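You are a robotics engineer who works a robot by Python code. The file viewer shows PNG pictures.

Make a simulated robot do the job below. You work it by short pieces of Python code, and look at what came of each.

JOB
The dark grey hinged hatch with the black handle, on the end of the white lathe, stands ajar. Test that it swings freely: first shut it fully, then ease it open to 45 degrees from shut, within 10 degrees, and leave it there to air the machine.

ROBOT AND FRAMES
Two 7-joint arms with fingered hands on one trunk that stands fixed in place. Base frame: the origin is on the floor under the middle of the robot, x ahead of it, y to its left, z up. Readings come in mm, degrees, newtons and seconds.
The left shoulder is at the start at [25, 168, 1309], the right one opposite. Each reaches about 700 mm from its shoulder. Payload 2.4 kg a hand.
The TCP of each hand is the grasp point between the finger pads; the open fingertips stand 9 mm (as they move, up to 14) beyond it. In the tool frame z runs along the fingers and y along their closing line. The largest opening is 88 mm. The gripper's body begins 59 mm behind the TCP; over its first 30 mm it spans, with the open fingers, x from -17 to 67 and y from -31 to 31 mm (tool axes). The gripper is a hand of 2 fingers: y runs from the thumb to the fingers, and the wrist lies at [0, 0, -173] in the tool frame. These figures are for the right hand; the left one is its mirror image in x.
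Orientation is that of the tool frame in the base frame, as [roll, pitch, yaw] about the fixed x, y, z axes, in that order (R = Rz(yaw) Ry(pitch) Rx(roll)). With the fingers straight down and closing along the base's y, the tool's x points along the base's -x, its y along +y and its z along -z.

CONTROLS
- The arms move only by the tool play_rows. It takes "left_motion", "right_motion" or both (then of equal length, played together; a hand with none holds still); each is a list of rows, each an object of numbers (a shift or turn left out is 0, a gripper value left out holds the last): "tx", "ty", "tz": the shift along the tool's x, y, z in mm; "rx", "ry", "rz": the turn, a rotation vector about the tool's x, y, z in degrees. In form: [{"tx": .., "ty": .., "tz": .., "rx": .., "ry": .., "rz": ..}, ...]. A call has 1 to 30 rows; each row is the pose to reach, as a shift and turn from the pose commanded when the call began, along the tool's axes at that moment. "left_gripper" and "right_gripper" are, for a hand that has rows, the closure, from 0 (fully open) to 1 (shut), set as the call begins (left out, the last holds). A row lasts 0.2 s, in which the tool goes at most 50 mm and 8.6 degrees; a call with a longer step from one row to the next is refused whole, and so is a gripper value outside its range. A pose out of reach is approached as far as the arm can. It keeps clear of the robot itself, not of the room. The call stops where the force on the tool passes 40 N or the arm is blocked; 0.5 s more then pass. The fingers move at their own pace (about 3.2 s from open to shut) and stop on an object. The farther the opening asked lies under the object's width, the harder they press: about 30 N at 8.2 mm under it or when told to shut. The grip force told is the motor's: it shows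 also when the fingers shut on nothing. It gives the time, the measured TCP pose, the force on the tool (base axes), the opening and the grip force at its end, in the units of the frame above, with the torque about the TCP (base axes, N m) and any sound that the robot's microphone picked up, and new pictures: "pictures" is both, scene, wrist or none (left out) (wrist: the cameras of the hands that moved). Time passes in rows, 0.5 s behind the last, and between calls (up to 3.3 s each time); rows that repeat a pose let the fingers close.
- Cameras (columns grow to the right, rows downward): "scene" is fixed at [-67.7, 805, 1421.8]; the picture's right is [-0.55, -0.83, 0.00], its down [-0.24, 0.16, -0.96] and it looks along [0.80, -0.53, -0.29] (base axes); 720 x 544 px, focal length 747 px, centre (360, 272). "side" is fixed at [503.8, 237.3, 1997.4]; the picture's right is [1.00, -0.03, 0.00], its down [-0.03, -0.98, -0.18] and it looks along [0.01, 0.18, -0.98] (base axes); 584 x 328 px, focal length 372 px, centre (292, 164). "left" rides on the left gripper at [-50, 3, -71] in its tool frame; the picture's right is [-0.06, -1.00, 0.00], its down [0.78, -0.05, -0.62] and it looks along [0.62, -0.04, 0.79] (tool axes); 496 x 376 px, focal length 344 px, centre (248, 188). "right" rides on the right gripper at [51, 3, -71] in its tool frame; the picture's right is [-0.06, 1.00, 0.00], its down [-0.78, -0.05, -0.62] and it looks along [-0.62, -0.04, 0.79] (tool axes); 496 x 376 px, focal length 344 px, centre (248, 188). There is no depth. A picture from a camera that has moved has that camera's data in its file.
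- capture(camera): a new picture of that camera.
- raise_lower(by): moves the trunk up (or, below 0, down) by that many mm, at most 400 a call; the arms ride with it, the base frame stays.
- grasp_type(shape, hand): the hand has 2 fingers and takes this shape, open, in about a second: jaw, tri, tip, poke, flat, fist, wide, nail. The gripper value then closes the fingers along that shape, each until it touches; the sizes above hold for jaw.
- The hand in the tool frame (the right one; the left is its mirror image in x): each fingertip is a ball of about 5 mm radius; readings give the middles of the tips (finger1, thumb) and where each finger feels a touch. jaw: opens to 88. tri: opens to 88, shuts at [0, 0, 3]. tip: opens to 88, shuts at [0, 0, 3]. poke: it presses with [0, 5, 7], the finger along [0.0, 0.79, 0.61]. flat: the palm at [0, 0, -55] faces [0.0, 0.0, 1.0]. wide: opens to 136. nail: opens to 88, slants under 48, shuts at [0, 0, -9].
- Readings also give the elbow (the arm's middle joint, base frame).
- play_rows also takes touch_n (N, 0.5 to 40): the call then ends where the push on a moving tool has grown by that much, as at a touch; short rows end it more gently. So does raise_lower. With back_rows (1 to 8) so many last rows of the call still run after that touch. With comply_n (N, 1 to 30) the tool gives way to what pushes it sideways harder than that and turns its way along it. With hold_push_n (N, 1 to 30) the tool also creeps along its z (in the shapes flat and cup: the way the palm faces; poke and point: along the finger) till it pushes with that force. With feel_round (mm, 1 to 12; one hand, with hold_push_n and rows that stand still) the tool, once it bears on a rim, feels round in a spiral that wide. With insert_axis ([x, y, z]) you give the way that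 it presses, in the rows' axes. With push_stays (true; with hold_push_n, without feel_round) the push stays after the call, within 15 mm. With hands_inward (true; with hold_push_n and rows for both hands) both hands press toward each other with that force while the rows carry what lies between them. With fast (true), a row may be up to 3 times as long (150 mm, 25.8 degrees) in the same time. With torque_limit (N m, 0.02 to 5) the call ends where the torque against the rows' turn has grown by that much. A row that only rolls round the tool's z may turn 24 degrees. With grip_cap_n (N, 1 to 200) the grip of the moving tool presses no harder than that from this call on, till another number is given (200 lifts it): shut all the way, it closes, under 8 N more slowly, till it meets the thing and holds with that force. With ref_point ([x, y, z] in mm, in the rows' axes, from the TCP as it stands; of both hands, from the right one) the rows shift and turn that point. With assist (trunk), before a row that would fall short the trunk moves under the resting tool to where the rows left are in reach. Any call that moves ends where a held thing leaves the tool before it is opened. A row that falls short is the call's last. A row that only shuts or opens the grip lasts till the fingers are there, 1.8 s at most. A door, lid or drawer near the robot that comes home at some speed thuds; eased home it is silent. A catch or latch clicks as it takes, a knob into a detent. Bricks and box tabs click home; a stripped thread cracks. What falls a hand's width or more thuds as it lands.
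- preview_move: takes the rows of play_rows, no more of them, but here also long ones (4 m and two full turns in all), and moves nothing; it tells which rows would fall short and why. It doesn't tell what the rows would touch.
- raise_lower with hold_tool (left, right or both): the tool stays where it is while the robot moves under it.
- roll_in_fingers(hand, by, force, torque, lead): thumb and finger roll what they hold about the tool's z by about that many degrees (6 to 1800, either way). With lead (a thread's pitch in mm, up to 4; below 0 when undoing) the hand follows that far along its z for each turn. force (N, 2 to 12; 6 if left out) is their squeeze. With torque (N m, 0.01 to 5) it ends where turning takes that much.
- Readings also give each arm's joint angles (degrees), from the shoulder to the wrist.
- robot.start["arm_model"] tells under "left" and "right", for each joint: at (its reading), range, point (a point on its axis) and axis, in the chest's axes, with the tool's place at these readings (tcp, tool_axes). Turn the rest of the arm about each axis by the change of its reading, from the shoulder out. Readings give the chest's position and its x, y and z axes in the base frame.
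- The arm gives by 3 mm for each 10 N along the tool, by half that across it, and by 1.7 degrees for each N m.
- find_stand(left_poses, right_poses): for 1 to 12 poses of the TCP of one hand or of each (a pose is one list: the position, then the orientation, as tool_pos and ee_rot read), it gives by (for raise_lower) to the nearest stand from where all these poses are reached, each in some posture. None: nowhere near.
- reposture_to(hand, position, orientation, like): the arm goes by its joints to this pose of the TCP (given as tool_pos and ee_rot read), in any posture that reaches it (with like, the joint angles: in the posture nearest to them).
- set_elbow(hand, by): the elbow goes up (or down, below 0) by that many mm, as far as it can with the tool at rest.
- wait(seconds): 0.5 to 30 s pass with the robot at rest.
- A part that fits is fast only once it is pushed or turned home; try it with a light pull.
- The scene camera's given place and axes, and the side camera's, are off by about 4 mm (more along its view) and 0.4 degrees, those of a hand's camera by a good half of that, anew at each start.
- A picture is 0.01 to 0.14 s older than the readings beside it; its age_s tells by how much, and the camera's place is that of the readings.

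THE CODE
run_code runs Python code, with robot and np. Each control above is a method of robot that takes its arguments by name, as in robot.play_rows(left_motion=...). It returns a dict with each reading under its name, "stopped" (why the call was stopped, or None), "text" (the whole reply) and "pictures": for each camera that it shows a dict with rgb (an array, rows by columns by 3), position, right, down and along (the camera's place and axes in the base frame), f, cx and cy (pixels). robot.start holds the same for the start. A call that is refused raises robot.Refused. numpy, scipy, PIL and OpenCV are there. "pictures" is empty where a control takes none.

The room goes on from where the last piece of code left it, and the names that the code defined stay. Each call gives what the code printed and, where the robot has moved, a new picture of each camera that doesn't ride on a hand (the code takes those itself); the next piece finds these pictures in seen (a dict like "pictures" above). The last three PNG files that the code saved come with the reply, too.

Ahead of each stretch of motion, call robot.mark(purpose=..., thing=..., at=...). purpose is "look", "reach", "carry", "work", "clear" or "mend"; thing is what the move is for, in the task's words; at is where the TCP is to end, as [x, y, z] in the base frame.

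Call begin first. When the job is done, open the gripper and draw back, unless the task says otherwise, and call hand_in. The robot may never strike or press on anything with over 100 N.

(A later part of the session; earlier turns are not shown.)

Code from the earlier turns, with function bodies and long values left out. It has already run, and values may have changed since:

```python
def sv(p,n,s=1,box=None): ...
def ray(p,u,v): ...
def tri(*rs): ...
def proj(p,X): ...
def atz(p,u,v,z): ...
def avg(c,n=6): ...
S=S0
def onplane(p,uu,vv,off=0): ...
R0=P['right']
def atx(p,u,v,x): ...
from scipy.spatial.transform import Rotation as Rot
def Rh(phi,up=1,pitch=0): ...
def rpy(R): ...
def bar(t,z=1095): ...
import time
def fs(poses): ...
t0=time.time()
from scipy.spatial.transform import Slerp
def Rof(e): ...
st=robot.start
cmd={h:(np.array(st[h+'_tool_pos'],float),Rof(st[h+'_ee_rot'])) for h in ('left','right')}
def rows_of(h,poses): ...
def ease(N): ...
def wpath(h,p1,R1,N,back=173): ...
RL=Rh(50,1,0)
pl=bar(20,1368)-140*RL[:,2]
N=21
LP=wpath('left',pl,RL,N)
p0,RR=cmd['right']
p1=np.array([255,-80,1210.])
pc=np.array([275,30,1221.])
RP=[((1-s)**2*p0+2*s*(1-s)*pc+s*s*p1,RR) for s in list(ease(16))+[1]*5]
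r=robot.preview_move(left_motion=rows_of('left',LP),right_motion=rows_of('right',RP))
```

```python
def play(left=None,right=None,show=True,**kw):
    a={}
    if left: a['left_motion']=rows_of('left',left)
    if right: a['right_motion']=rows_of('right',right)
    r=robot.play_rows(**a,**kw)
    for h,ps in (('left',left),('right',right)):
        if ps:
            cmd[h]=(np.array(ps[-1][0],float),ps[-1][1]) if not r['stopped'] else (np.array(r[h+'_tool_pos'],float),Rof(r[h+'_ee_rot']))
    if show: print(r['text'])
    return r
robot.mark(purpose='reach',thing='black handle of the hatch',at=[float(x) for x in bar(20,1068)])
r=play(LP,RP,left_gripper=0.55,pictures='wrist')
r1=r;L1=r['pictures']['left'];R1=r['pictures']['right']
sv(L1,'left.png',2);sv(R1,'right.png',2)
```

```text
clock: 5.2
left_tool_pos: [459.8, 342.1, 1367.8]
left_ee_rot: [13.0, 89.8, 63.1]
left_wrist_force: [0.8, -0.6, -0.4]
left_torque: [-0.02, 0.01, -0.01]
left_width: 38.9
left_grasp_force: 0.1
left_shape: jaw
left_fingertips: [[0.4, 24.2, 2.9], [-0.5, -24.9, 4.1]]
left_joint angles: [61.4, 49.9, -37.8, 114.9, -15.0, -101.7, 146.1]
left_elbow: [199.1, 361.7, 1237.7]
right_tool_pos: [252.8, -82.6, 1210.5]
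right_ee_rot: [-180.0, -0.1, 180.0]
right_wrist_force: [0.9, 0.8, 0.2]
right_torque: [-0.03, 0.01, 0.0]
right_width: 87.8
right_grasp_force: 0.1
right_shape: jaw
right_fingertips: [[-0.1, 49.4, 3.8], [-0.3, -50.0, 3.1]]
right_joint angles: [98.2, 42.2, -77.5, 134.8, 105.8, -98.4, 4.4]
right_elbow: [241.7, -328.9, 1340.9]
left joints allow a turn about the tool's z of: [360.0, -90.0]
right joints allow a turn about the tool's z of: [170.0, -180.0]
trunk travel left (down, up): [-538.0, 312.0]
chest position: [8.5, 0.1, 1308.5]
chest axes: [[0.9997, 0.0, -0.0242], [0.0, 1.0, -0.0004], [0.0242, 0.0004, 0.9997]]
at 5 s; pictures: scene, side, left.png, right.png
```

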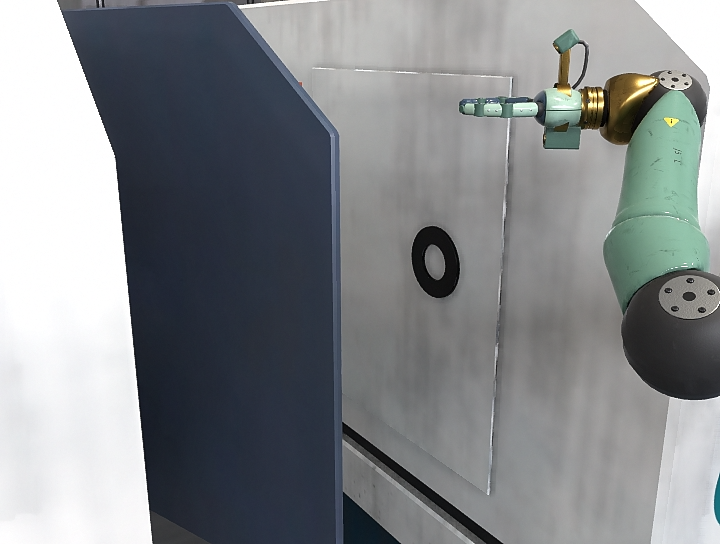

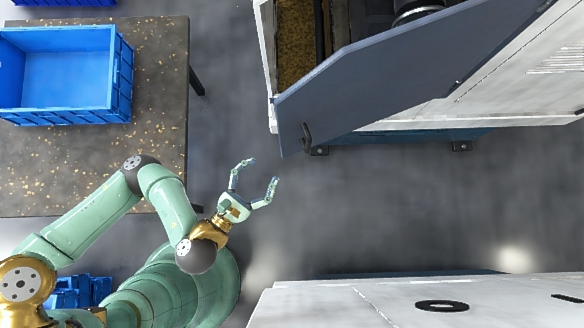

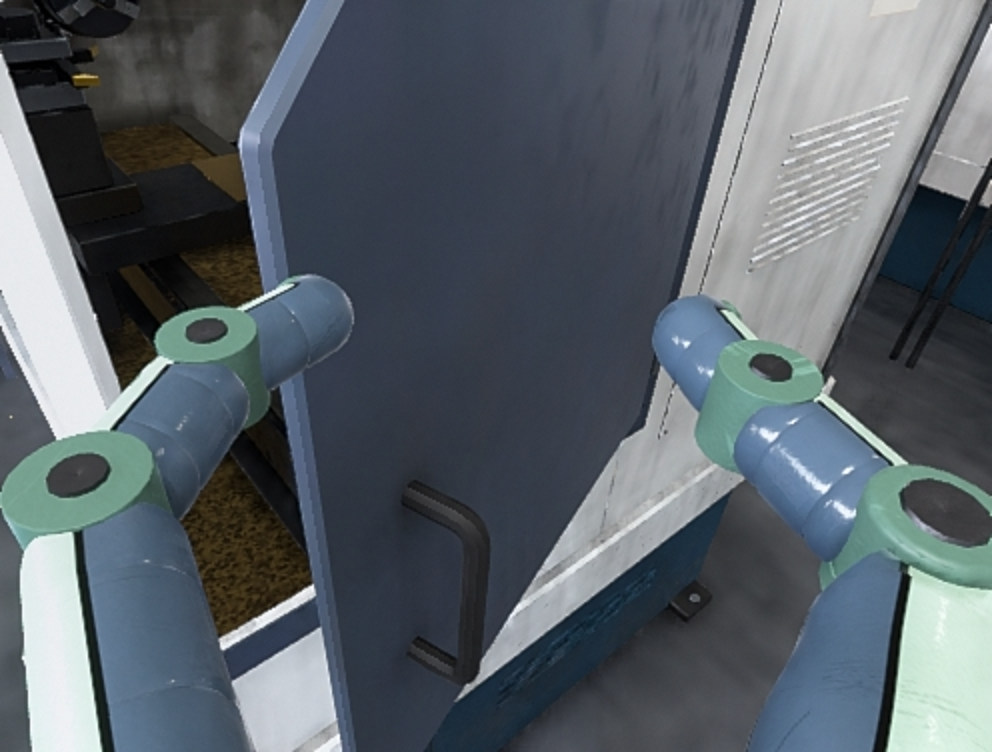

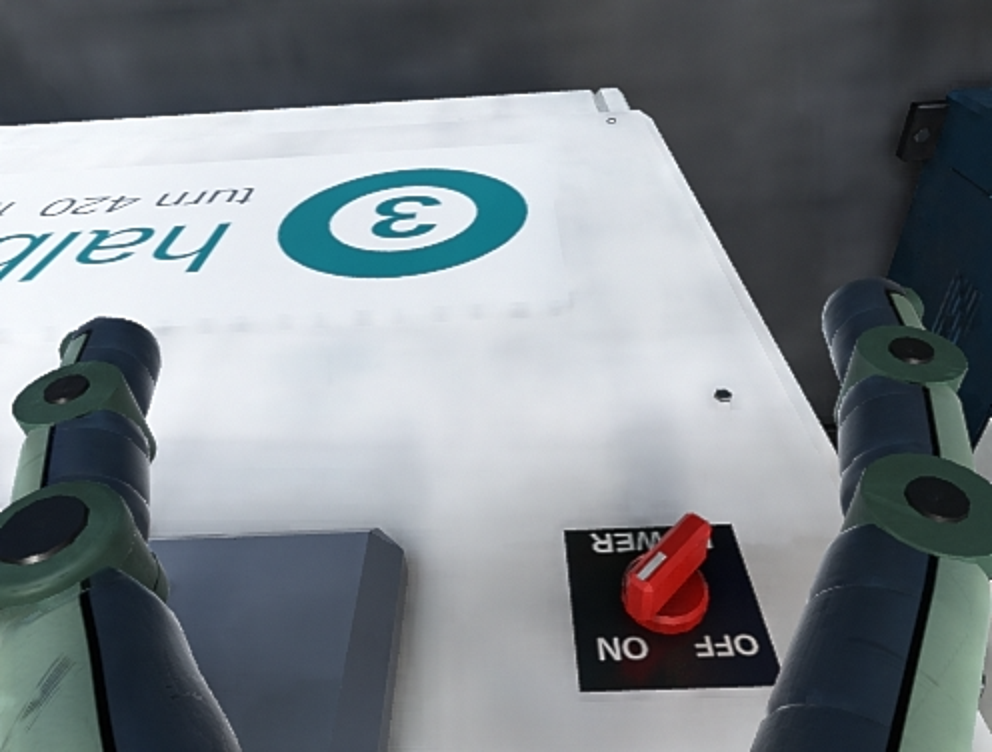

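```python
L1=avg('left',4);S1=avg('side',4)
print('top base',tri(ray(S,303.2,123.8),ray(L1,205,246)))
print('bot base',tri(ray(S,301.6,139.2),ray(L1,206,322.5)))
print('top corner',tri(ray(S,309,140),ray(L1,238,266)))
print('bot corner',tri(ray(S,307,151),ray(L1,233,336)))
print('chamfer outer',tri(ray(S,276.5,105),ray(L1,137,73)))
print('hinge bottom',tri(ray(S,434,99),ray(L1,311,220)),'frame corner',tri(ray(S,446.5,97.5),ray(L1,322,213.5)))
print('screw',tri(ray(S,457.5,100.5),ray(L1,332,217)))
print('foot',tri(ray(S,463.7,146.3),ray(L1,347.5,299)))
print('switch',tri(ray(R0,111,108),ray(R1,347,257)),tri(ray(R0,45,133),ray(R1,314,291)),'screw',tri(ray(R0,208.5,86.5),ray(R1,361.5,197.5)))
print('panel',[atx(R1,*q,x) for q,x in [((203,275),398),((184,265),385),((184,265),375)]])
pL=np.array(r1['left_tool_pos']);RLm=Rof(r1['left_ee_rot'])
for nm,q,h in [('tipL',(157,159),0),('j2L',(103,165),9),('j1L',(39,238),10),('tipR',(346,168),0),('j2R',(385,183),9),('j1R',(470,257),10)]:
    print(nm,(RLm.T@(atz(L1,*q,pL[2]+h)-pL)).round(1))
sv(S1,'a.png',8,(190,140,300,250))
sv(L1,'b.png',5,(170,180,370,376))
```

```text
top base (array([ 538.3,  483.8, 1164.3]), [1.1, 1.1])
bot base (array([ 537. ,  481.6, 1030.9]), [0.1, 0.1])
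top corner (array([ 549.8,  445.4, 1162.9]), [0.4, 0.4])
bot corner (array([ 550.5,  447.4, 1034.4]), [0.8, 0.8])
chamfer outer (array([ 484.5,  465.2, 1350.6]), [2.1, 2.1])
hinge bottom (array([997.3, 667.3, 800.1]), [1.4, 1.4]) frame corner (array([1041.2,  669.2,  799.6]), [0.9, 0.9])
screw (array([1099.7,  671.7,  753.7]), [2.8, 2.8])
foot (array([1440.7,  663.2,   48.9]), [0.2, 0.2])
switch (array([ 371.2,  -26.9, 1140.4]), [0.4, 0.4]) (array([ 372.3,  -49.8, 1162.1]), [0.8, 0.8]) screw (array([ 397.7,    8.1, 1053.2]), [0.2, 0.2])
panel [array([ 398. , -121.4, 1128.7]), array([ 385. , -132.5, 1129.9]), array([ 375. , -129.5, 1138.2])]
tipL [ 0.  23.7  3.8]
j2L [ -9.   30.5 -12.8]
j1L [-10.1  32.9 -34.4]
tipR [ -0.  -26.1   3.8]
j2R [ -9.1 -28.  -14.3]
j1R [-10.1 -35.1 -34.8]
at 5 s; pictures: a.png, b.png
```

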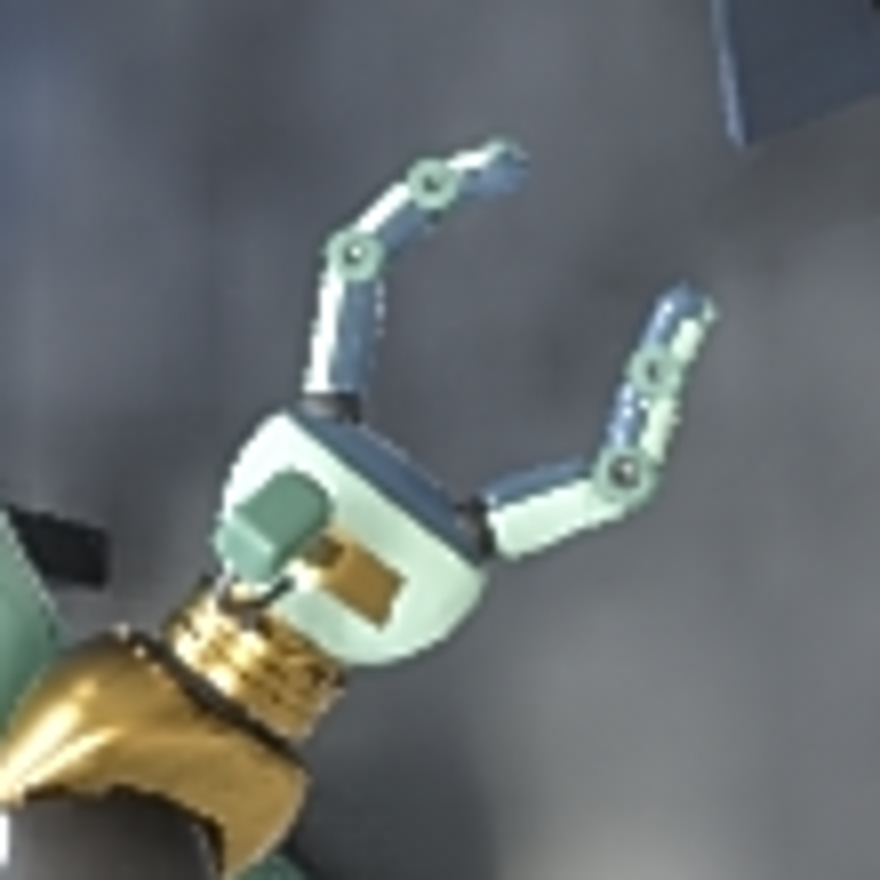

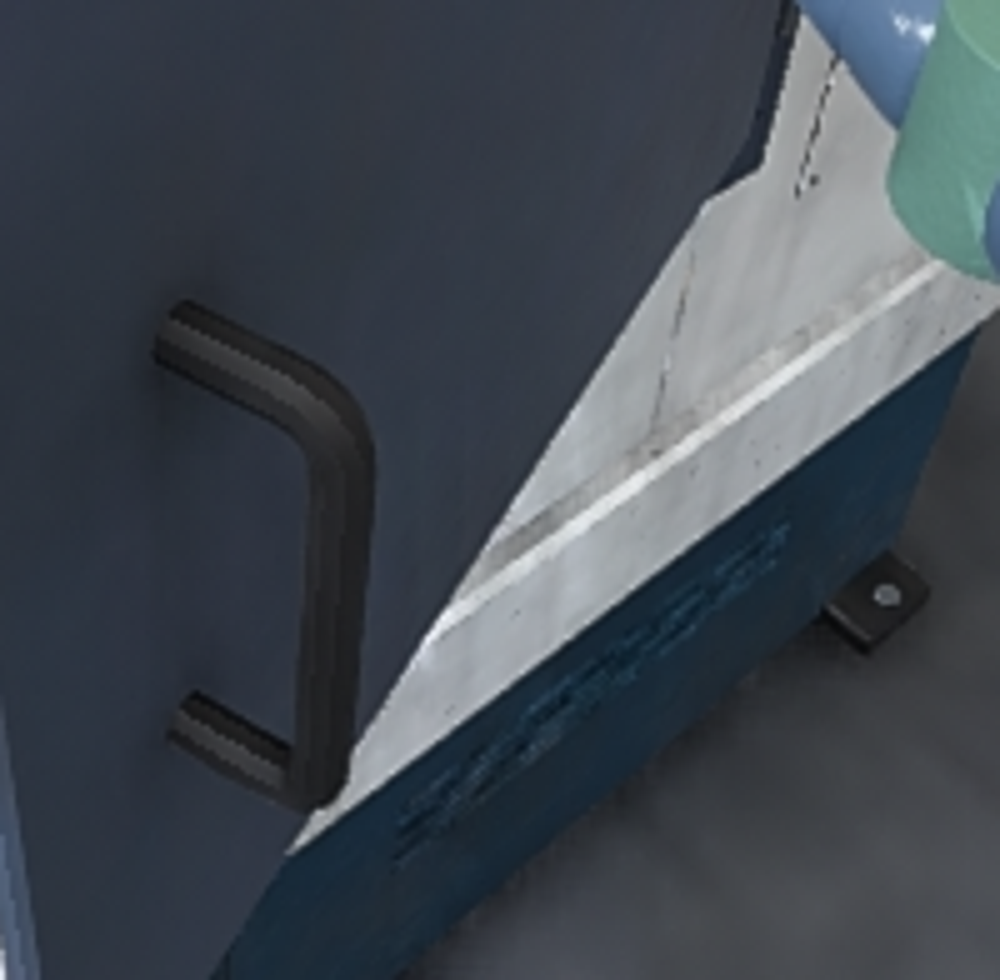

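```python
robot.mark(purpose='reach',thing='black handle of the hatch',at=[550.,446.,1078.])
r=robot.raise_lower(by=-290)
print(r['text']);r2=r
for h in ('left','right'): cmd[h]=(np.array(r[h+'_tool_pos'],float),Rof(r[h+'_ee_rot']))
L2=avg('left',4);R2=robot.capture(camera='right')['pictures']['right']
sv(L2,'left.png',2);sv(R2,'right.png',1.5)
```

```text
clock: 9.3
left_tool_pos: [459.7, 342.0, 1079.3]
left_ee_rot: [23.4, 89.9, 73.4]
left_wrist_force: [0.3, 0.2, -0.2]
left_torque: [-0.01, -0.02, 0.02]
left_width: 38.9
left_grasp_force: 0.0
left_shape: jaw
left_fingertips: [[0.4, 24.2, 2.9], [-0.5, -24.9, 4.1]]
left_joint angles: [52.3, 9.3, 3.7, 122.9, -41.2, -82.9, 101.6]
left_elbow: [262.5, 212.2, 842.4]
right_tool_pos: [253.4, -83.5, 921.4]
right_ee_rot: [-180.0, -0.1, 180.0]
right_wrist_force: [1.0, 0.1, 0.1]
right_torque: [0.04, 0.01, -0.06]
right_width: 87.8
right_grasp_force: 0.1
right_shape: jaw
right_fingertips: [[-0.1, 49.4, 3.8], [-0.3, -50.0, 3.1]]
right_joint angles: [94.8, 38.5, -63.5, 141.5, 107.4, -107.2, 14.9]
right_elbow: [284.6, -317.3, 1017.3]
trunk travel left (down, up): [-248.0, 602.0]
chest position: [41.8, -0.7, 1019.2]
chest axes: [[0.9884, 0.0, -0.152], [0.0, 1.0, 0.0], [0.152, 0.0, 0.9884]]
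at 9 s; pictures: scene, side, left.png, right.png
```

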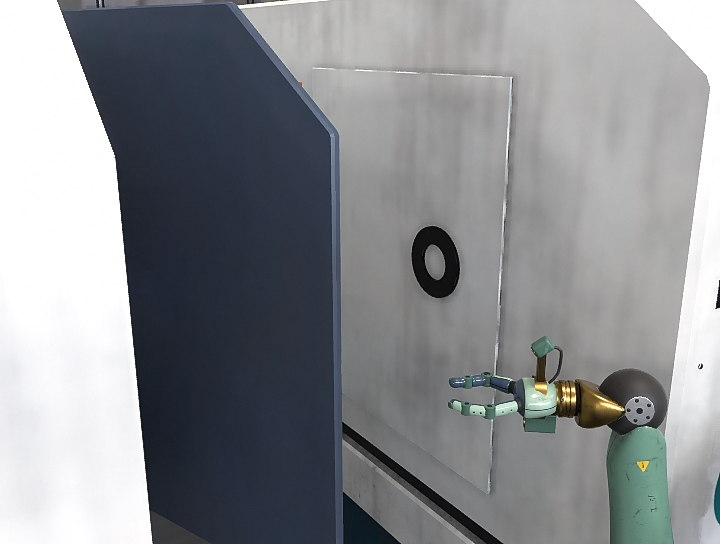

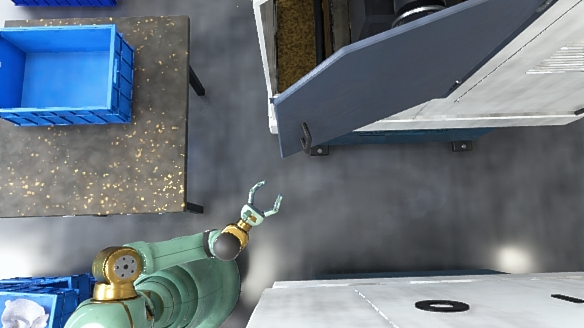

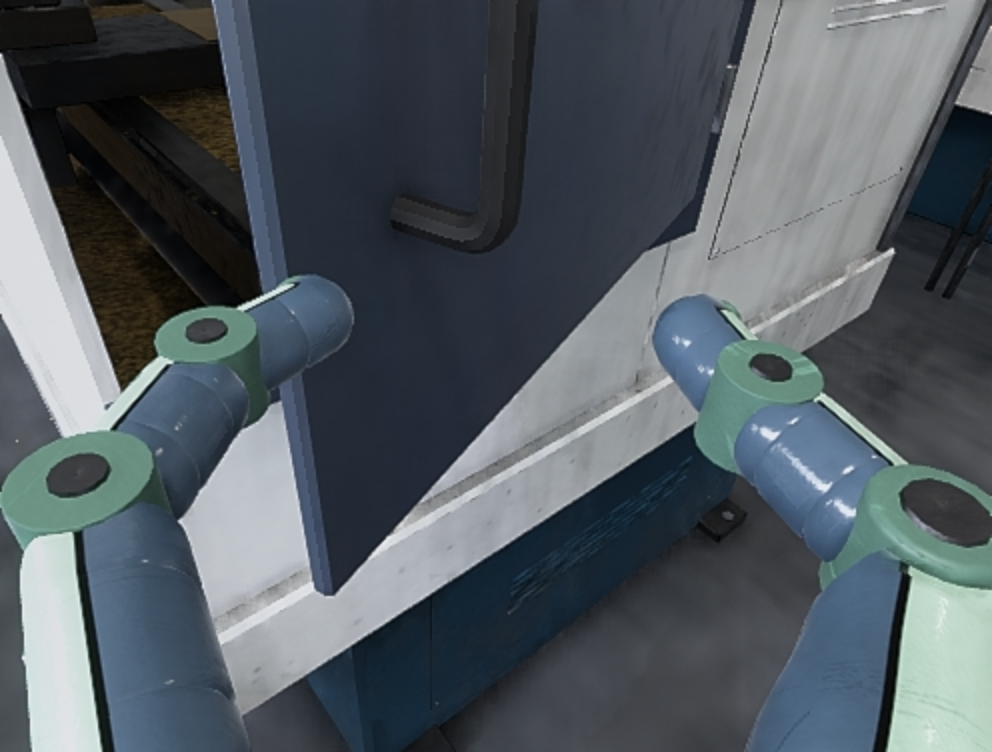

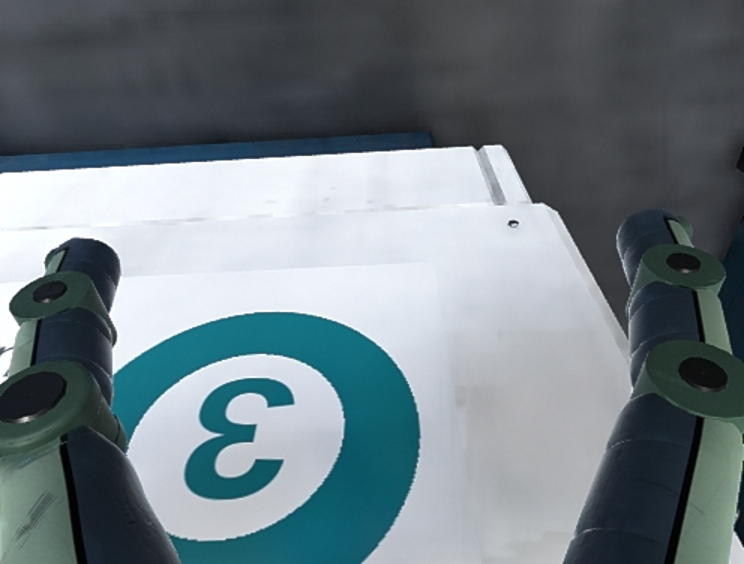

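```python
print('bot base',tri(ray(S,301.6,139.2),ray(L1,206,322.5),ray(L2,198,106.5)),tri(ray(L1,206,322.5),ray(L2,198,106.5)))
print('door bottom corner',tri(ray(S,283.5,158),ray(L2,166,297)))
print('hinge bottom',tri(ray(S,434,99),ray(L1,311,220),ray(L2,323.5,125)))
print('frame corner',tri(ray(S,446.5,97.5),ray(L1,322,213.5),ray(L2,347.5,116)))
print('hinge top',tri(ray(S,458,82),ray(L2,365.5,33.5)),'hinge bot',tri(ray(S,451,89),ray(L2,358,65)))
print('foot',tri(ray(S,463.7,146.3),ray(L1,347.5,299),ray(L2,364,258)))
# bar: vertical line from planes
def vline(obs):
    A_=[];b_=[]
    for p,uu,vv in obs:
        o,d=ray(p,uu,vv);nn=np.array([-d[1],d[0]]);nn/=np.linalg.norm(nn);A_.append(nn);b_.append(nn@o[:2])
    x=np.linalg.lstsq(np.array(A_),np.array(b_),rcond=None)[0];return x.round(1),(np.array(A_)@x-b_).round(1)
print('bar',vline([(L2,256.5,10),(L2,251,85),(L1,236.5,300),(S,308,146)]))
print('hinge',vline([(L2,365.5,33.5),(L2,358,65),(S,458,82),(S,451,89),(S,540,8)]))
sv(L2,'a.png',6,(300,0,400,150));sv(L2,'b.png',6,(170,0,290,150))
```

```text
bot base (array([ 538.2,  484.9, 1021.8]), [1.3, 1.9, 0.9]) (array([ 540.2,  487.8, 1019.4]), [0.6, 0.6])
door bottom corner (array([484.8, 466. , 859.3]), [0.6, 0.6])
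hinge bottom (array([1002.8,  680.4,  783.1]), [8.4, 8.4, 14.8])
frame corner (array([1041.7,  669.1,  799.1]), [1.3, 0.5, 0.8])
hinge top (array([999. , 650.4, 979.5]), [0.9, 0.9]) hinge bot (array([1002.8,  651.6,  922.7]), [0.9, 0.9])
foot (array([1444. ,  664.6,   42.9]), [0.4, 1.0, 0.6])
bar (array([549.1, 442.4]), array([ 0.3,  0. , -0.3,  0. ]))
hinge (array([989.9, 643.2]), array([-0.5,  0.4, -0.6,  0.9, -0.2]))
at 9 s; pictures: a.png, b.png
```

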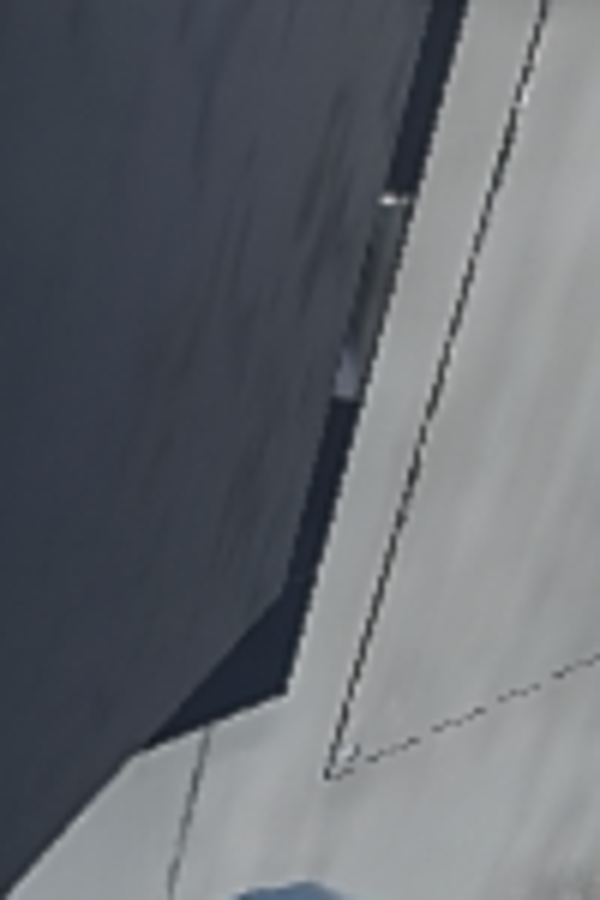

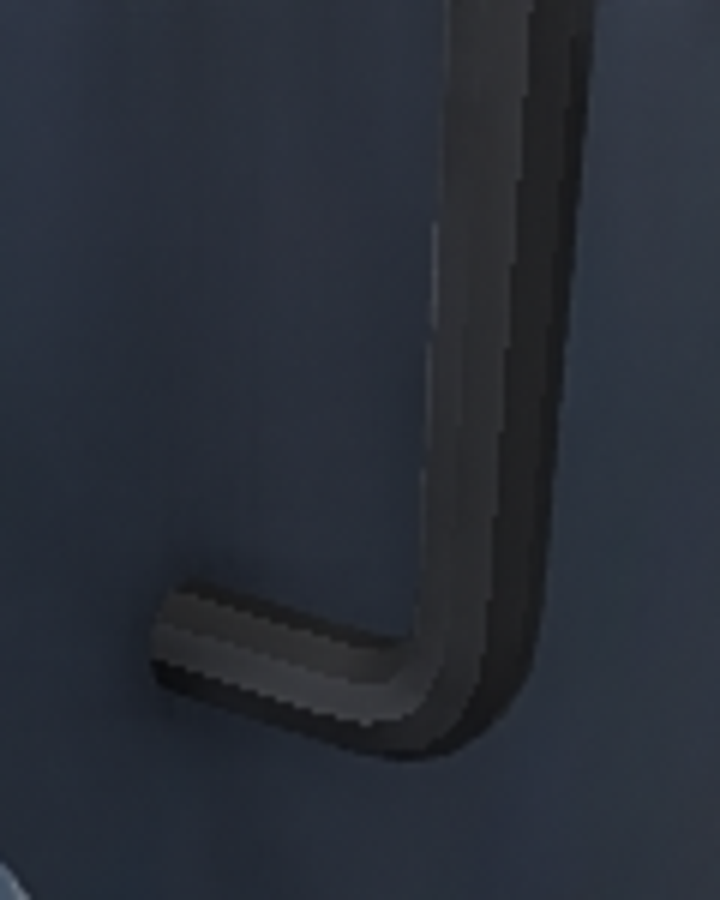

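```python
a_=atz(L2,166,297,859.3);b_=atz(L2,347.5,99,859.3);print(a_,b_,np.degrees(np.arctan2(*(b_-a_)[[1,0]])))
a_=atz(L2,112,320,600);b_=atz(L2,446,125,600);print('lathe ledge',a_,b_,np.degrees(np.arctan2(*(b_-a_)[[1,0]])))
H=np.array([998.,649.]);B0=np.array([549.5,443.5]);T0=20.0;ZG=1082.
def bar(t):
    a=np.radians(t-T0);M=np.array([[np.cos(a),-np.sin(a)],[np.sin(a),np.cos(a)]])
    return np.r_[H+M@(B0-H),ZG]
DEEP=5
def gp(t,f):
    R=Rh(f);return bar(t)+DEEP*R[:,2],R
for fend in (46,48,50,53):
    path=[gp(20,50)]+[gp(t,30+t) for t in (15,10,5,0,-2)]+[gp(t,30+(fend-30)*np.sin(np.pi/2*t/45)) for t in (5,10,15,20,25,30,35,40,43,45,46)]
    print(fend,robot.preview_move(left_motion=rows_of('left',path))['text'])
print(bar(0),bar(45))
```

```text
[485.3 465.6 859.3] [989.6 646.5 859.3] 19.73367423958528
lathe ledge [464.7 649.5 600. ] [1665.1  654.5  600. ] 0.23865148352495635
46 every row is in reach
left fingertips at the last pose, as now bent (base frame): [[672.0, 291.0, 1081.0], [708.0, 257.0, 1082.0]]
48 every row is in reach
left fingertips at the last pose, as now bent (base frame): [[672.0, 291.0, 1081.0], [709.0, 257.0, 1082.0]]
50 every row is in reach
left fingertips at the last pose, as now bent (base frame): [[671.0, 290.0, 1081.0], [709.0, 258.0, 1082.0]]
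53 left hand would fall short: row 17 (row 17: the arm is stretched; short by 9.0 mm and 0.0 degrees; no clear posture reaches the last pose from here; it does with the tool turned by [0.0, 0.0, -30.0] degrees about the base axes; with assist the robot looks for a place from which the rows are in reach)
left fingertips at the last pose, as now bent (base frame): [[670.0, 290.0, 1081.0], [710.0, 259.0, 1082.0]]
[ 506.26272012  609.28920071 1082.        ] [ 678.3690103   273.20945937 1082.        ]
at 9 s; pictures: scene, side
```

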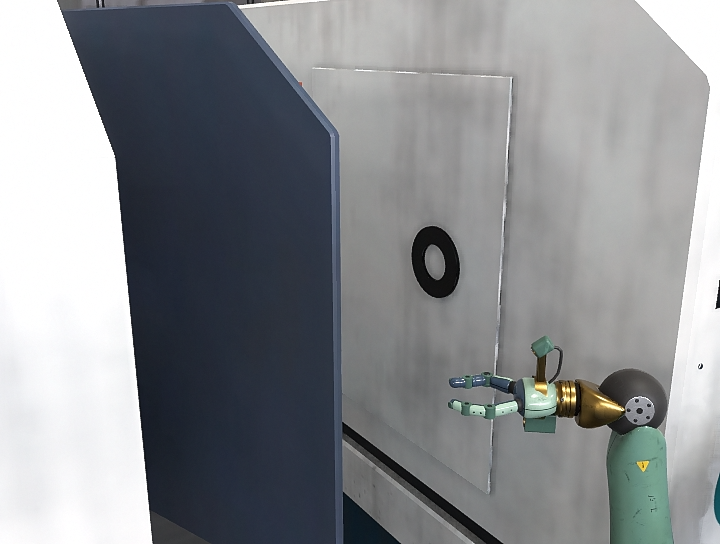

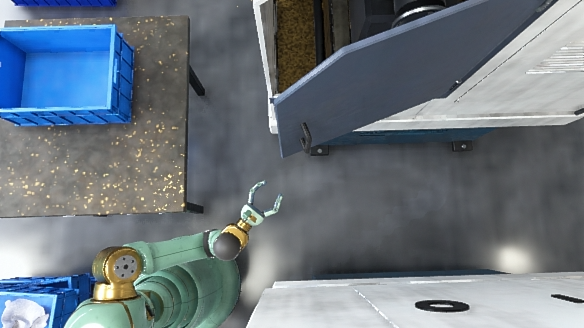

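```python
T0=19.6
pg,Rg=gp(T0,50)
robot.mark(purpose='reach',thing='black handle of the hatch',at=[float(x) for x in pg])
r=play(wpath('left',pg,Rg,10),pictures='wrist');r3=r
L3=r['pictures']['left'];sv(L3,'left.png',2)
S3=robot.capture(camera='side')['pictures']['side'];sv(S3,'a.png',8,(240,100,350,210))
print(pg,proj(L3,bar(T0)))
```

```text
clock: 11.7
left_tool_pos: [553.2, 446.6, 1081.0]
left_ee_rot: [13.4, 89.9, 63.4]
left_wrist_force: [0.3, -0.1, 0.6]
left_torque: [-0.03, 0.0, -0.03]
left_width: 38.9
left_grasp_force: 0.0
left_shape: jaw
left_fingertips: [[0.4, 24.2, 2.9], [-0.5, -24.9, 4.1]]
left_joint angles: [63.8, 18.7, 10.6, 87.8, -33.5, -60.4, 110.0]
left_elbow: [280.8, 257.9, 894.1]
right_tool_pos: [253.5, -83.2, 921.0]
right_ee_rot: [-180.0, -0.1, 180.0]
right_wrist_force: [0.0, 0.5, 0.2]
right_torque: [0.01, -0.03, -0.03]
right_width: 87.8
right_grasp_force: 0.1
right_shape: jaw
right_fingertips: [[-0.1, 49.4, 3.8], [-0.3, -50.0, 3.1]]
right_joint angles: [94.8, 38.6, -63.5, 141.5, 107.4, -107.2, 14.9]
right_elbow: [283.1, -316.6, 1012.7]
left joints allow a turn about the tool's z of: [340.0, -270.0]
trunk travel left (down, up): [-248.0, 602.0]
chest position: [42.2, -0.3, 1019.1]
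chest axes: [[0.9883, -0.0001, -0.1524], [0.0, 1.0, -0.0004], [0.1524, 0.0004, 0.9883]]
[ 552.71393805  447.33022222 1082.        ] [241.15880644 186.37556287]
at 12 s; pictures: scene, side, left.png, a.png
```

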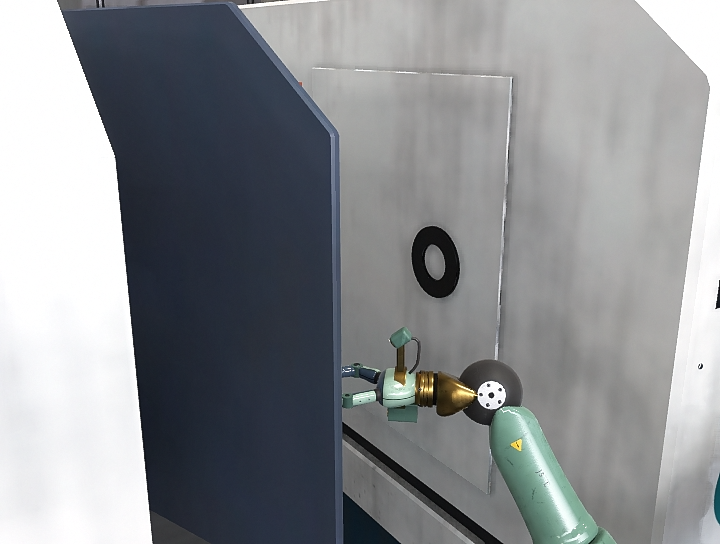

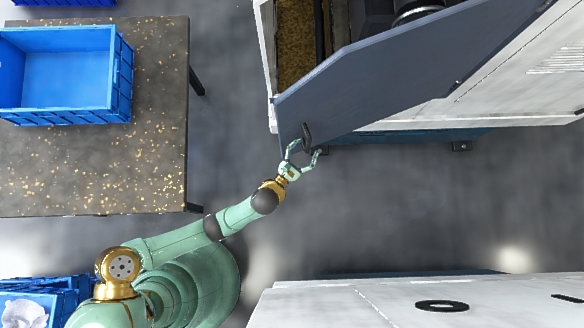

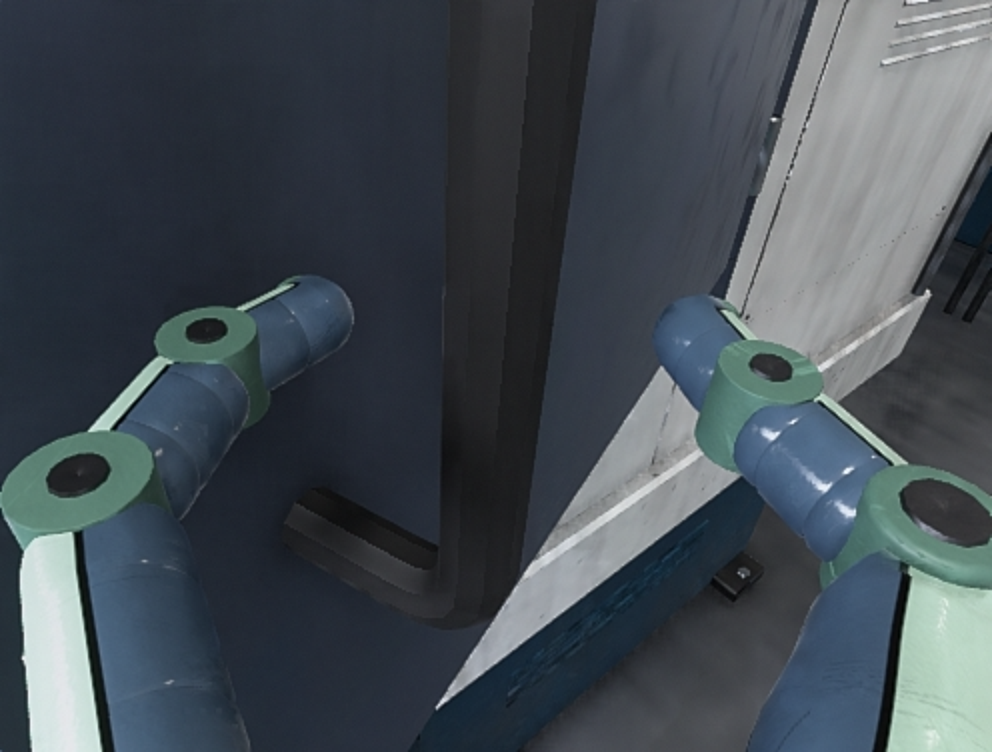

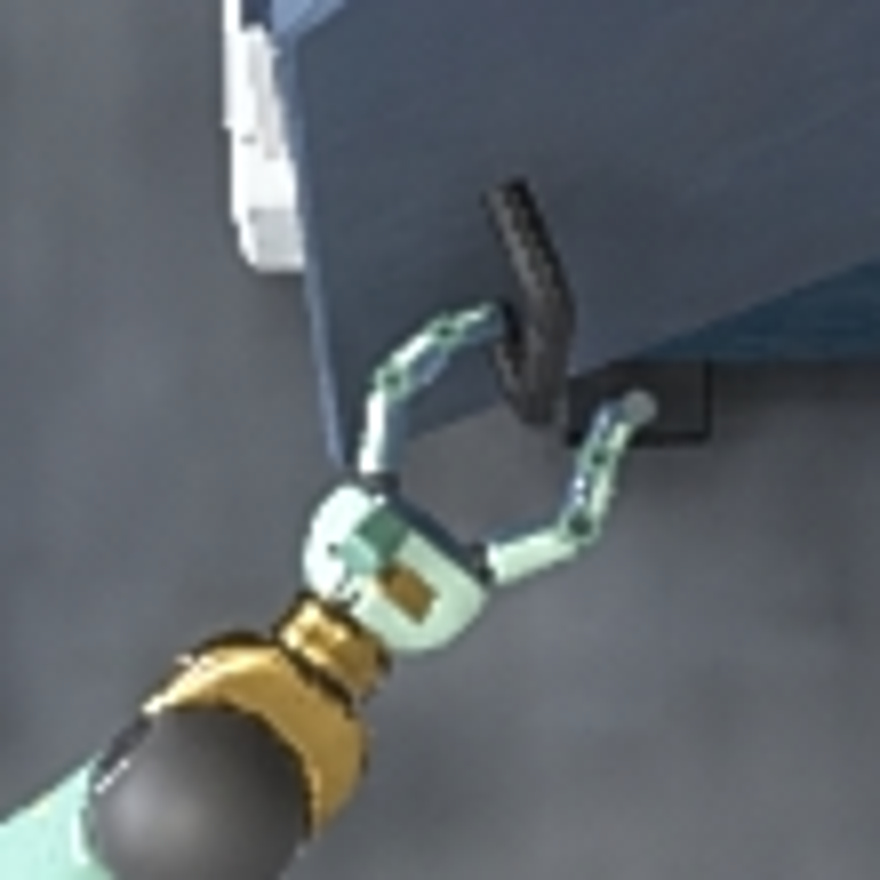

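```python
print('bar',vline([(L2,256.5,10),(L2,251,85),(L1,236.5,300),(S,308,146),(L3,261,5),(L3,242,255)]))
robot.mark(purpose='reach',thing='black handle of the hatch',at=[float(x) for x in pg])
r=play([(pg,Rg)],left_gripper=1.0,grip_cap_n=18,pictures='wrist');r4=r
L4=r['pictures']['left'];sv(L4,'left.png',2)
S4=robot.capture(camera='side')['pictures']['side'];sv(S4,'a.png',8,(240,100,350,210))
```

```text
bar (array([548.8, 441.5]), array([-0.1, -0.4, -0.7,  0. ,  0.6,  0.6]))
clock: 13.5
left_tool_pos: [554.9, 448.1, 1080.8]
left_ee_rot: [60.5, 89.9, 110.6]
left_wrist_force: [4.2, 1.8, 0.9]
left_mean force: [0.68, 0.41, 0.26]
left_torque: [-0.01, -0.02, -0.01]
left_width: 8.5
left_grasp_force: 18.2
left_shape: jaw
left_fingertips: [[0.0, 8.7, 2.4], [0.1, -8.8, 2.0]]
left_touch: [[-0.4, 6.9, 2.7], [0.4, -5.7, 2.6]]
left_joint angles: [63.9, 18.8, 10.6, 87.6, -33.4, -60.3, 110.0]
left_elbow: [282.6, 260.8, 892.8]
right_tool_pos: [253.1, -81.7, 921.7]
right_ee_rot: [-180.0, -0.1, 180.0]
right_wrist_force: [0.7, -0.6, -0.1]
right_mean force: [-0.1, 0.01, 0.05]
right_torque: [-0.02, -0.01, -0.01]
right_width: 87.8
right_grasp_force: 0.1
right_shape: jaw
right_fingertips: [[-0.1, 49.4, 3.8], [-0.3, -50.0, 3.1]]
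right_joint angles: [94.8, 38.6, -63.5, 141.6, 107.5, -107.2, 15.0]
right_elbow: [283.1, -316.6, 1012.7]
left joints allow a turn about the tool's z of: [340.0, -270.0]
trunk travel left (down, up): [-248.0, 602.0]
chest position: [41.5, 0.6, 1019.4]
chest axes: [[0.9882, -0.0002, -0.1532], [0.0001, 1.0, -0.0006], [0.1532, 0.0006, 0.9882]]
at 14 s; pictures: scene, side, left.png, a.png
```

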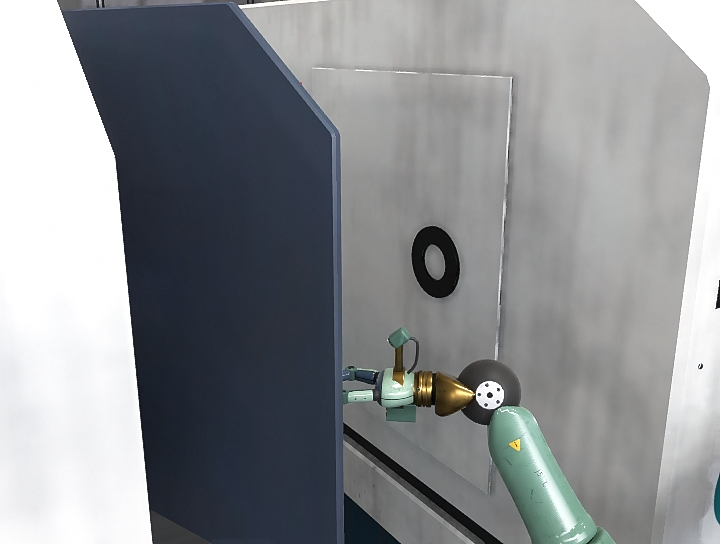

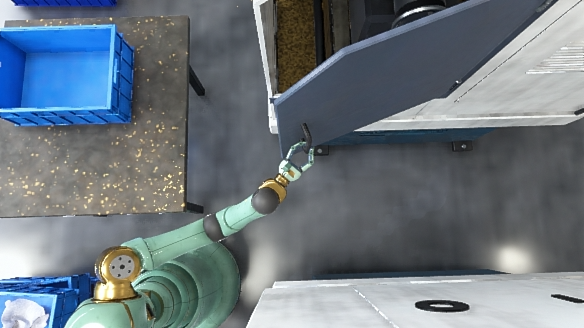

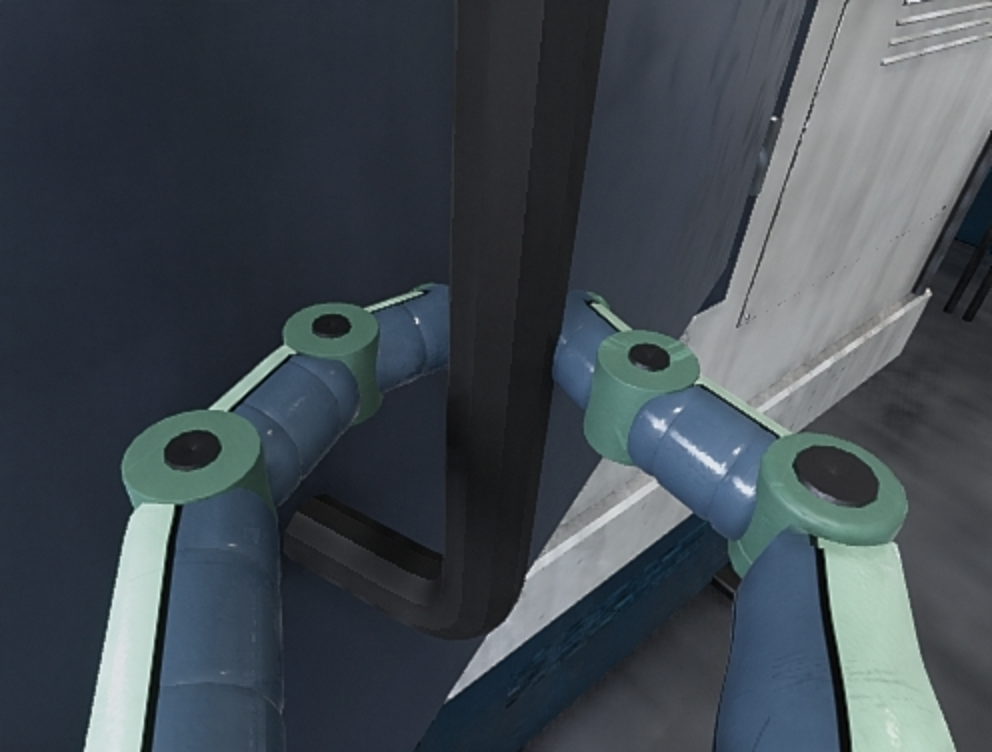

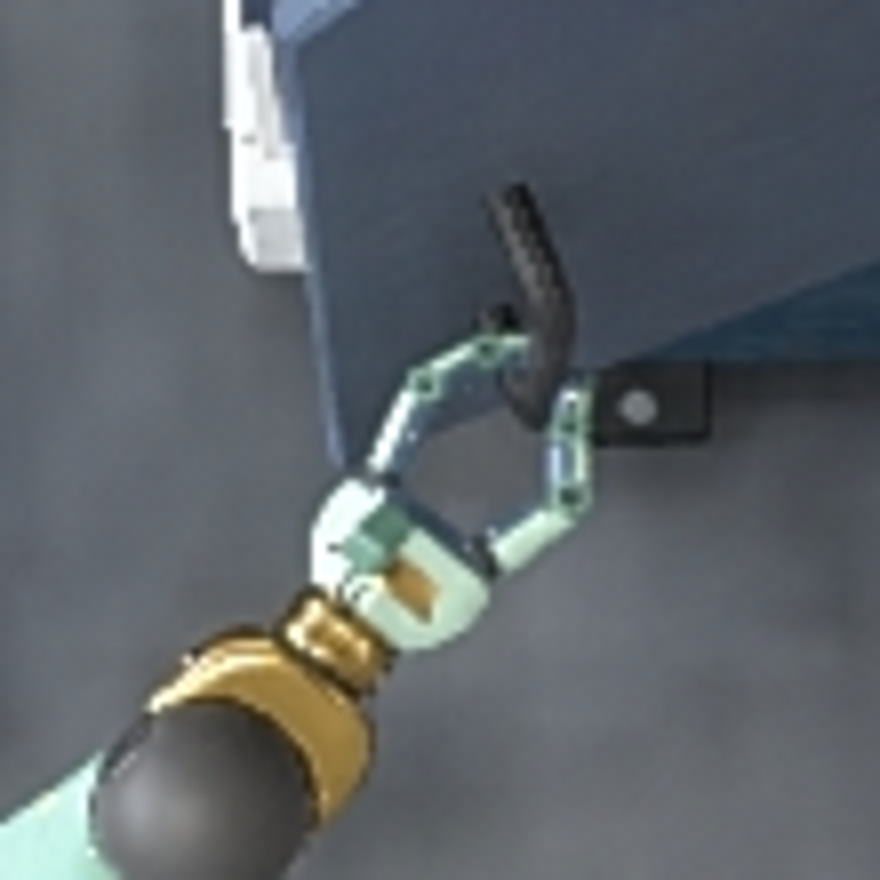

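```python
def brief(r):
    for k in r:
        if k in('text','pictures') or k.startswith('right') or k.startswith('chest axes') or k.startswith('trunk'): continue
        print(k,':',r[k])
robot.mark(purpose='work',thing='hatch: shut it fully',at=[float(x) for x in gp(0,30.4)[0]])
ts=T0+(2.5-T0)*ease(16)
r=play([gp(t,50+t-T0) for t in ts],pictures='wrist',show=False);r5=r;brief(r)
print(cmd['left'][0])
L5=r['pictures']['left'];sv(L5,'left.png',2)
```

```text
stopped : None
clock : 17.0
left_tool_pos : [514.9, 588.7, 1080.0]
left_ee_rot : [-16.9, 89.9, 15.9]
left_wrist_force : [4.9, 2.4, 2.3]
left_torque : [-0.01, 0.05, -0.04]
left_width : 8.6
left_grasp_force : 18.6
left_shape : jaw
left_fingertips : [[0.0, 8.7, 2.4], [0.2, -8.1, 2.1]]
left_touch : [[0.3, 6.7, 2.5], [-0.5, -5.9, 1.0]]
left_joint angles : [60.9, 44.4, 20.8, 72.3, 20.7, -45.9, 82.5]
left_elbow : [221.3, 361.4, 921.7]
left joints allow a turn about the tool's z of : [320.0, -240.0]
chest position : [42.4, 0.6, 1018.2]
[ 513.09964535  587.17749358 1082.        ]
at 17 s; pictures: scene, side, left.png
```

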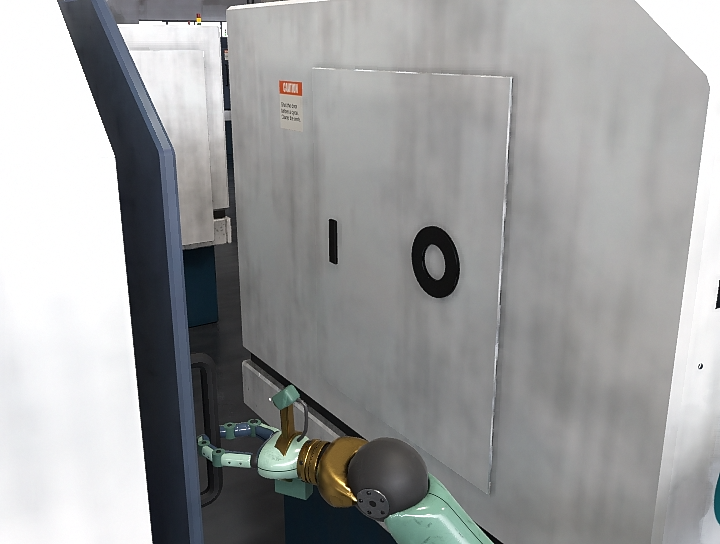

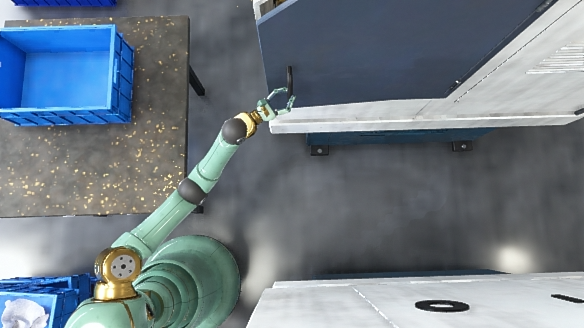

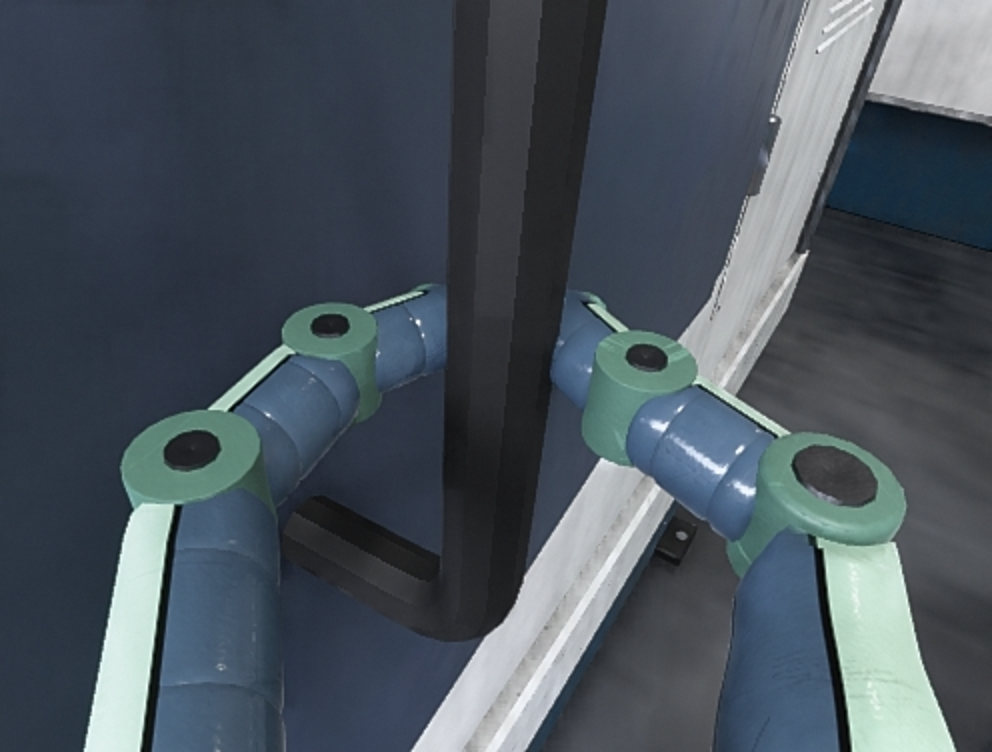

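```python
ts=np.arange(2.2,-1.6,-0.3)
r=play([gp(t,50+t-T0) for t in ts],pictures='wrist',show=False,touch_n=12);r6=r;brief(r)
L6=r['pictures']['left'];sv(L6,'left.png',2)
def ang(r):
    p=np.array(r['left_tool_pos'])-7.5*Rof(r['left_ee_rot'])[:,2]
    v=p[:2]-H;v0=B0-H
    return T0+np.degrees(np.arctan2(v0[0]*v[1]-v0[1]*v[0],v0@v)),np.linalg.norm(v)
print(ang(r4),ang(r5),ang(r6))
S6=avg('side',3);sv(S6,'a.png',4,(230,0,584,170))
```

```text
stopped : None
clock : 20.2
left_tool_pos : [513.5, 618.6, 1079.6]
left_ee_rot : [-115.5, 89.7, -86.5]
left_wrist_force : [7.6, -5.1, 0.1]
left_torque : [0.02, 0.02, 0.03]
left_width : 8.5
left_grasp_force : 17.9
left_shape : jaw
left_fingertips : [[-0.1, 5.2, 0.7], [-0.6, -8.7, 3.5]]
left_touch : [[-0.3, 3.0, -0.1], [-0.2, -7.8, -0.7]]
left_joint angles : [65.9, 49.9, 18.4, 59.7, 35.6, -41.8, 70.2]
left_elbow : [213.3, 380.4, 946.2]
left joints allow a turn about the tool's z of : [350.0, -220.0]
chest position : [42.7, -0.3, 1018.2]
heard : click
(np.float64(19.750332073763975), np.float64(493.2848231579243)) (np.float64(2.475152941516207), np.float64(493.61835489989545)) (np.float64(-1.0520570507191458), np.float64(492.23777948762785))
at 20 s; pictures: scene, side, left.png, a.png
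```

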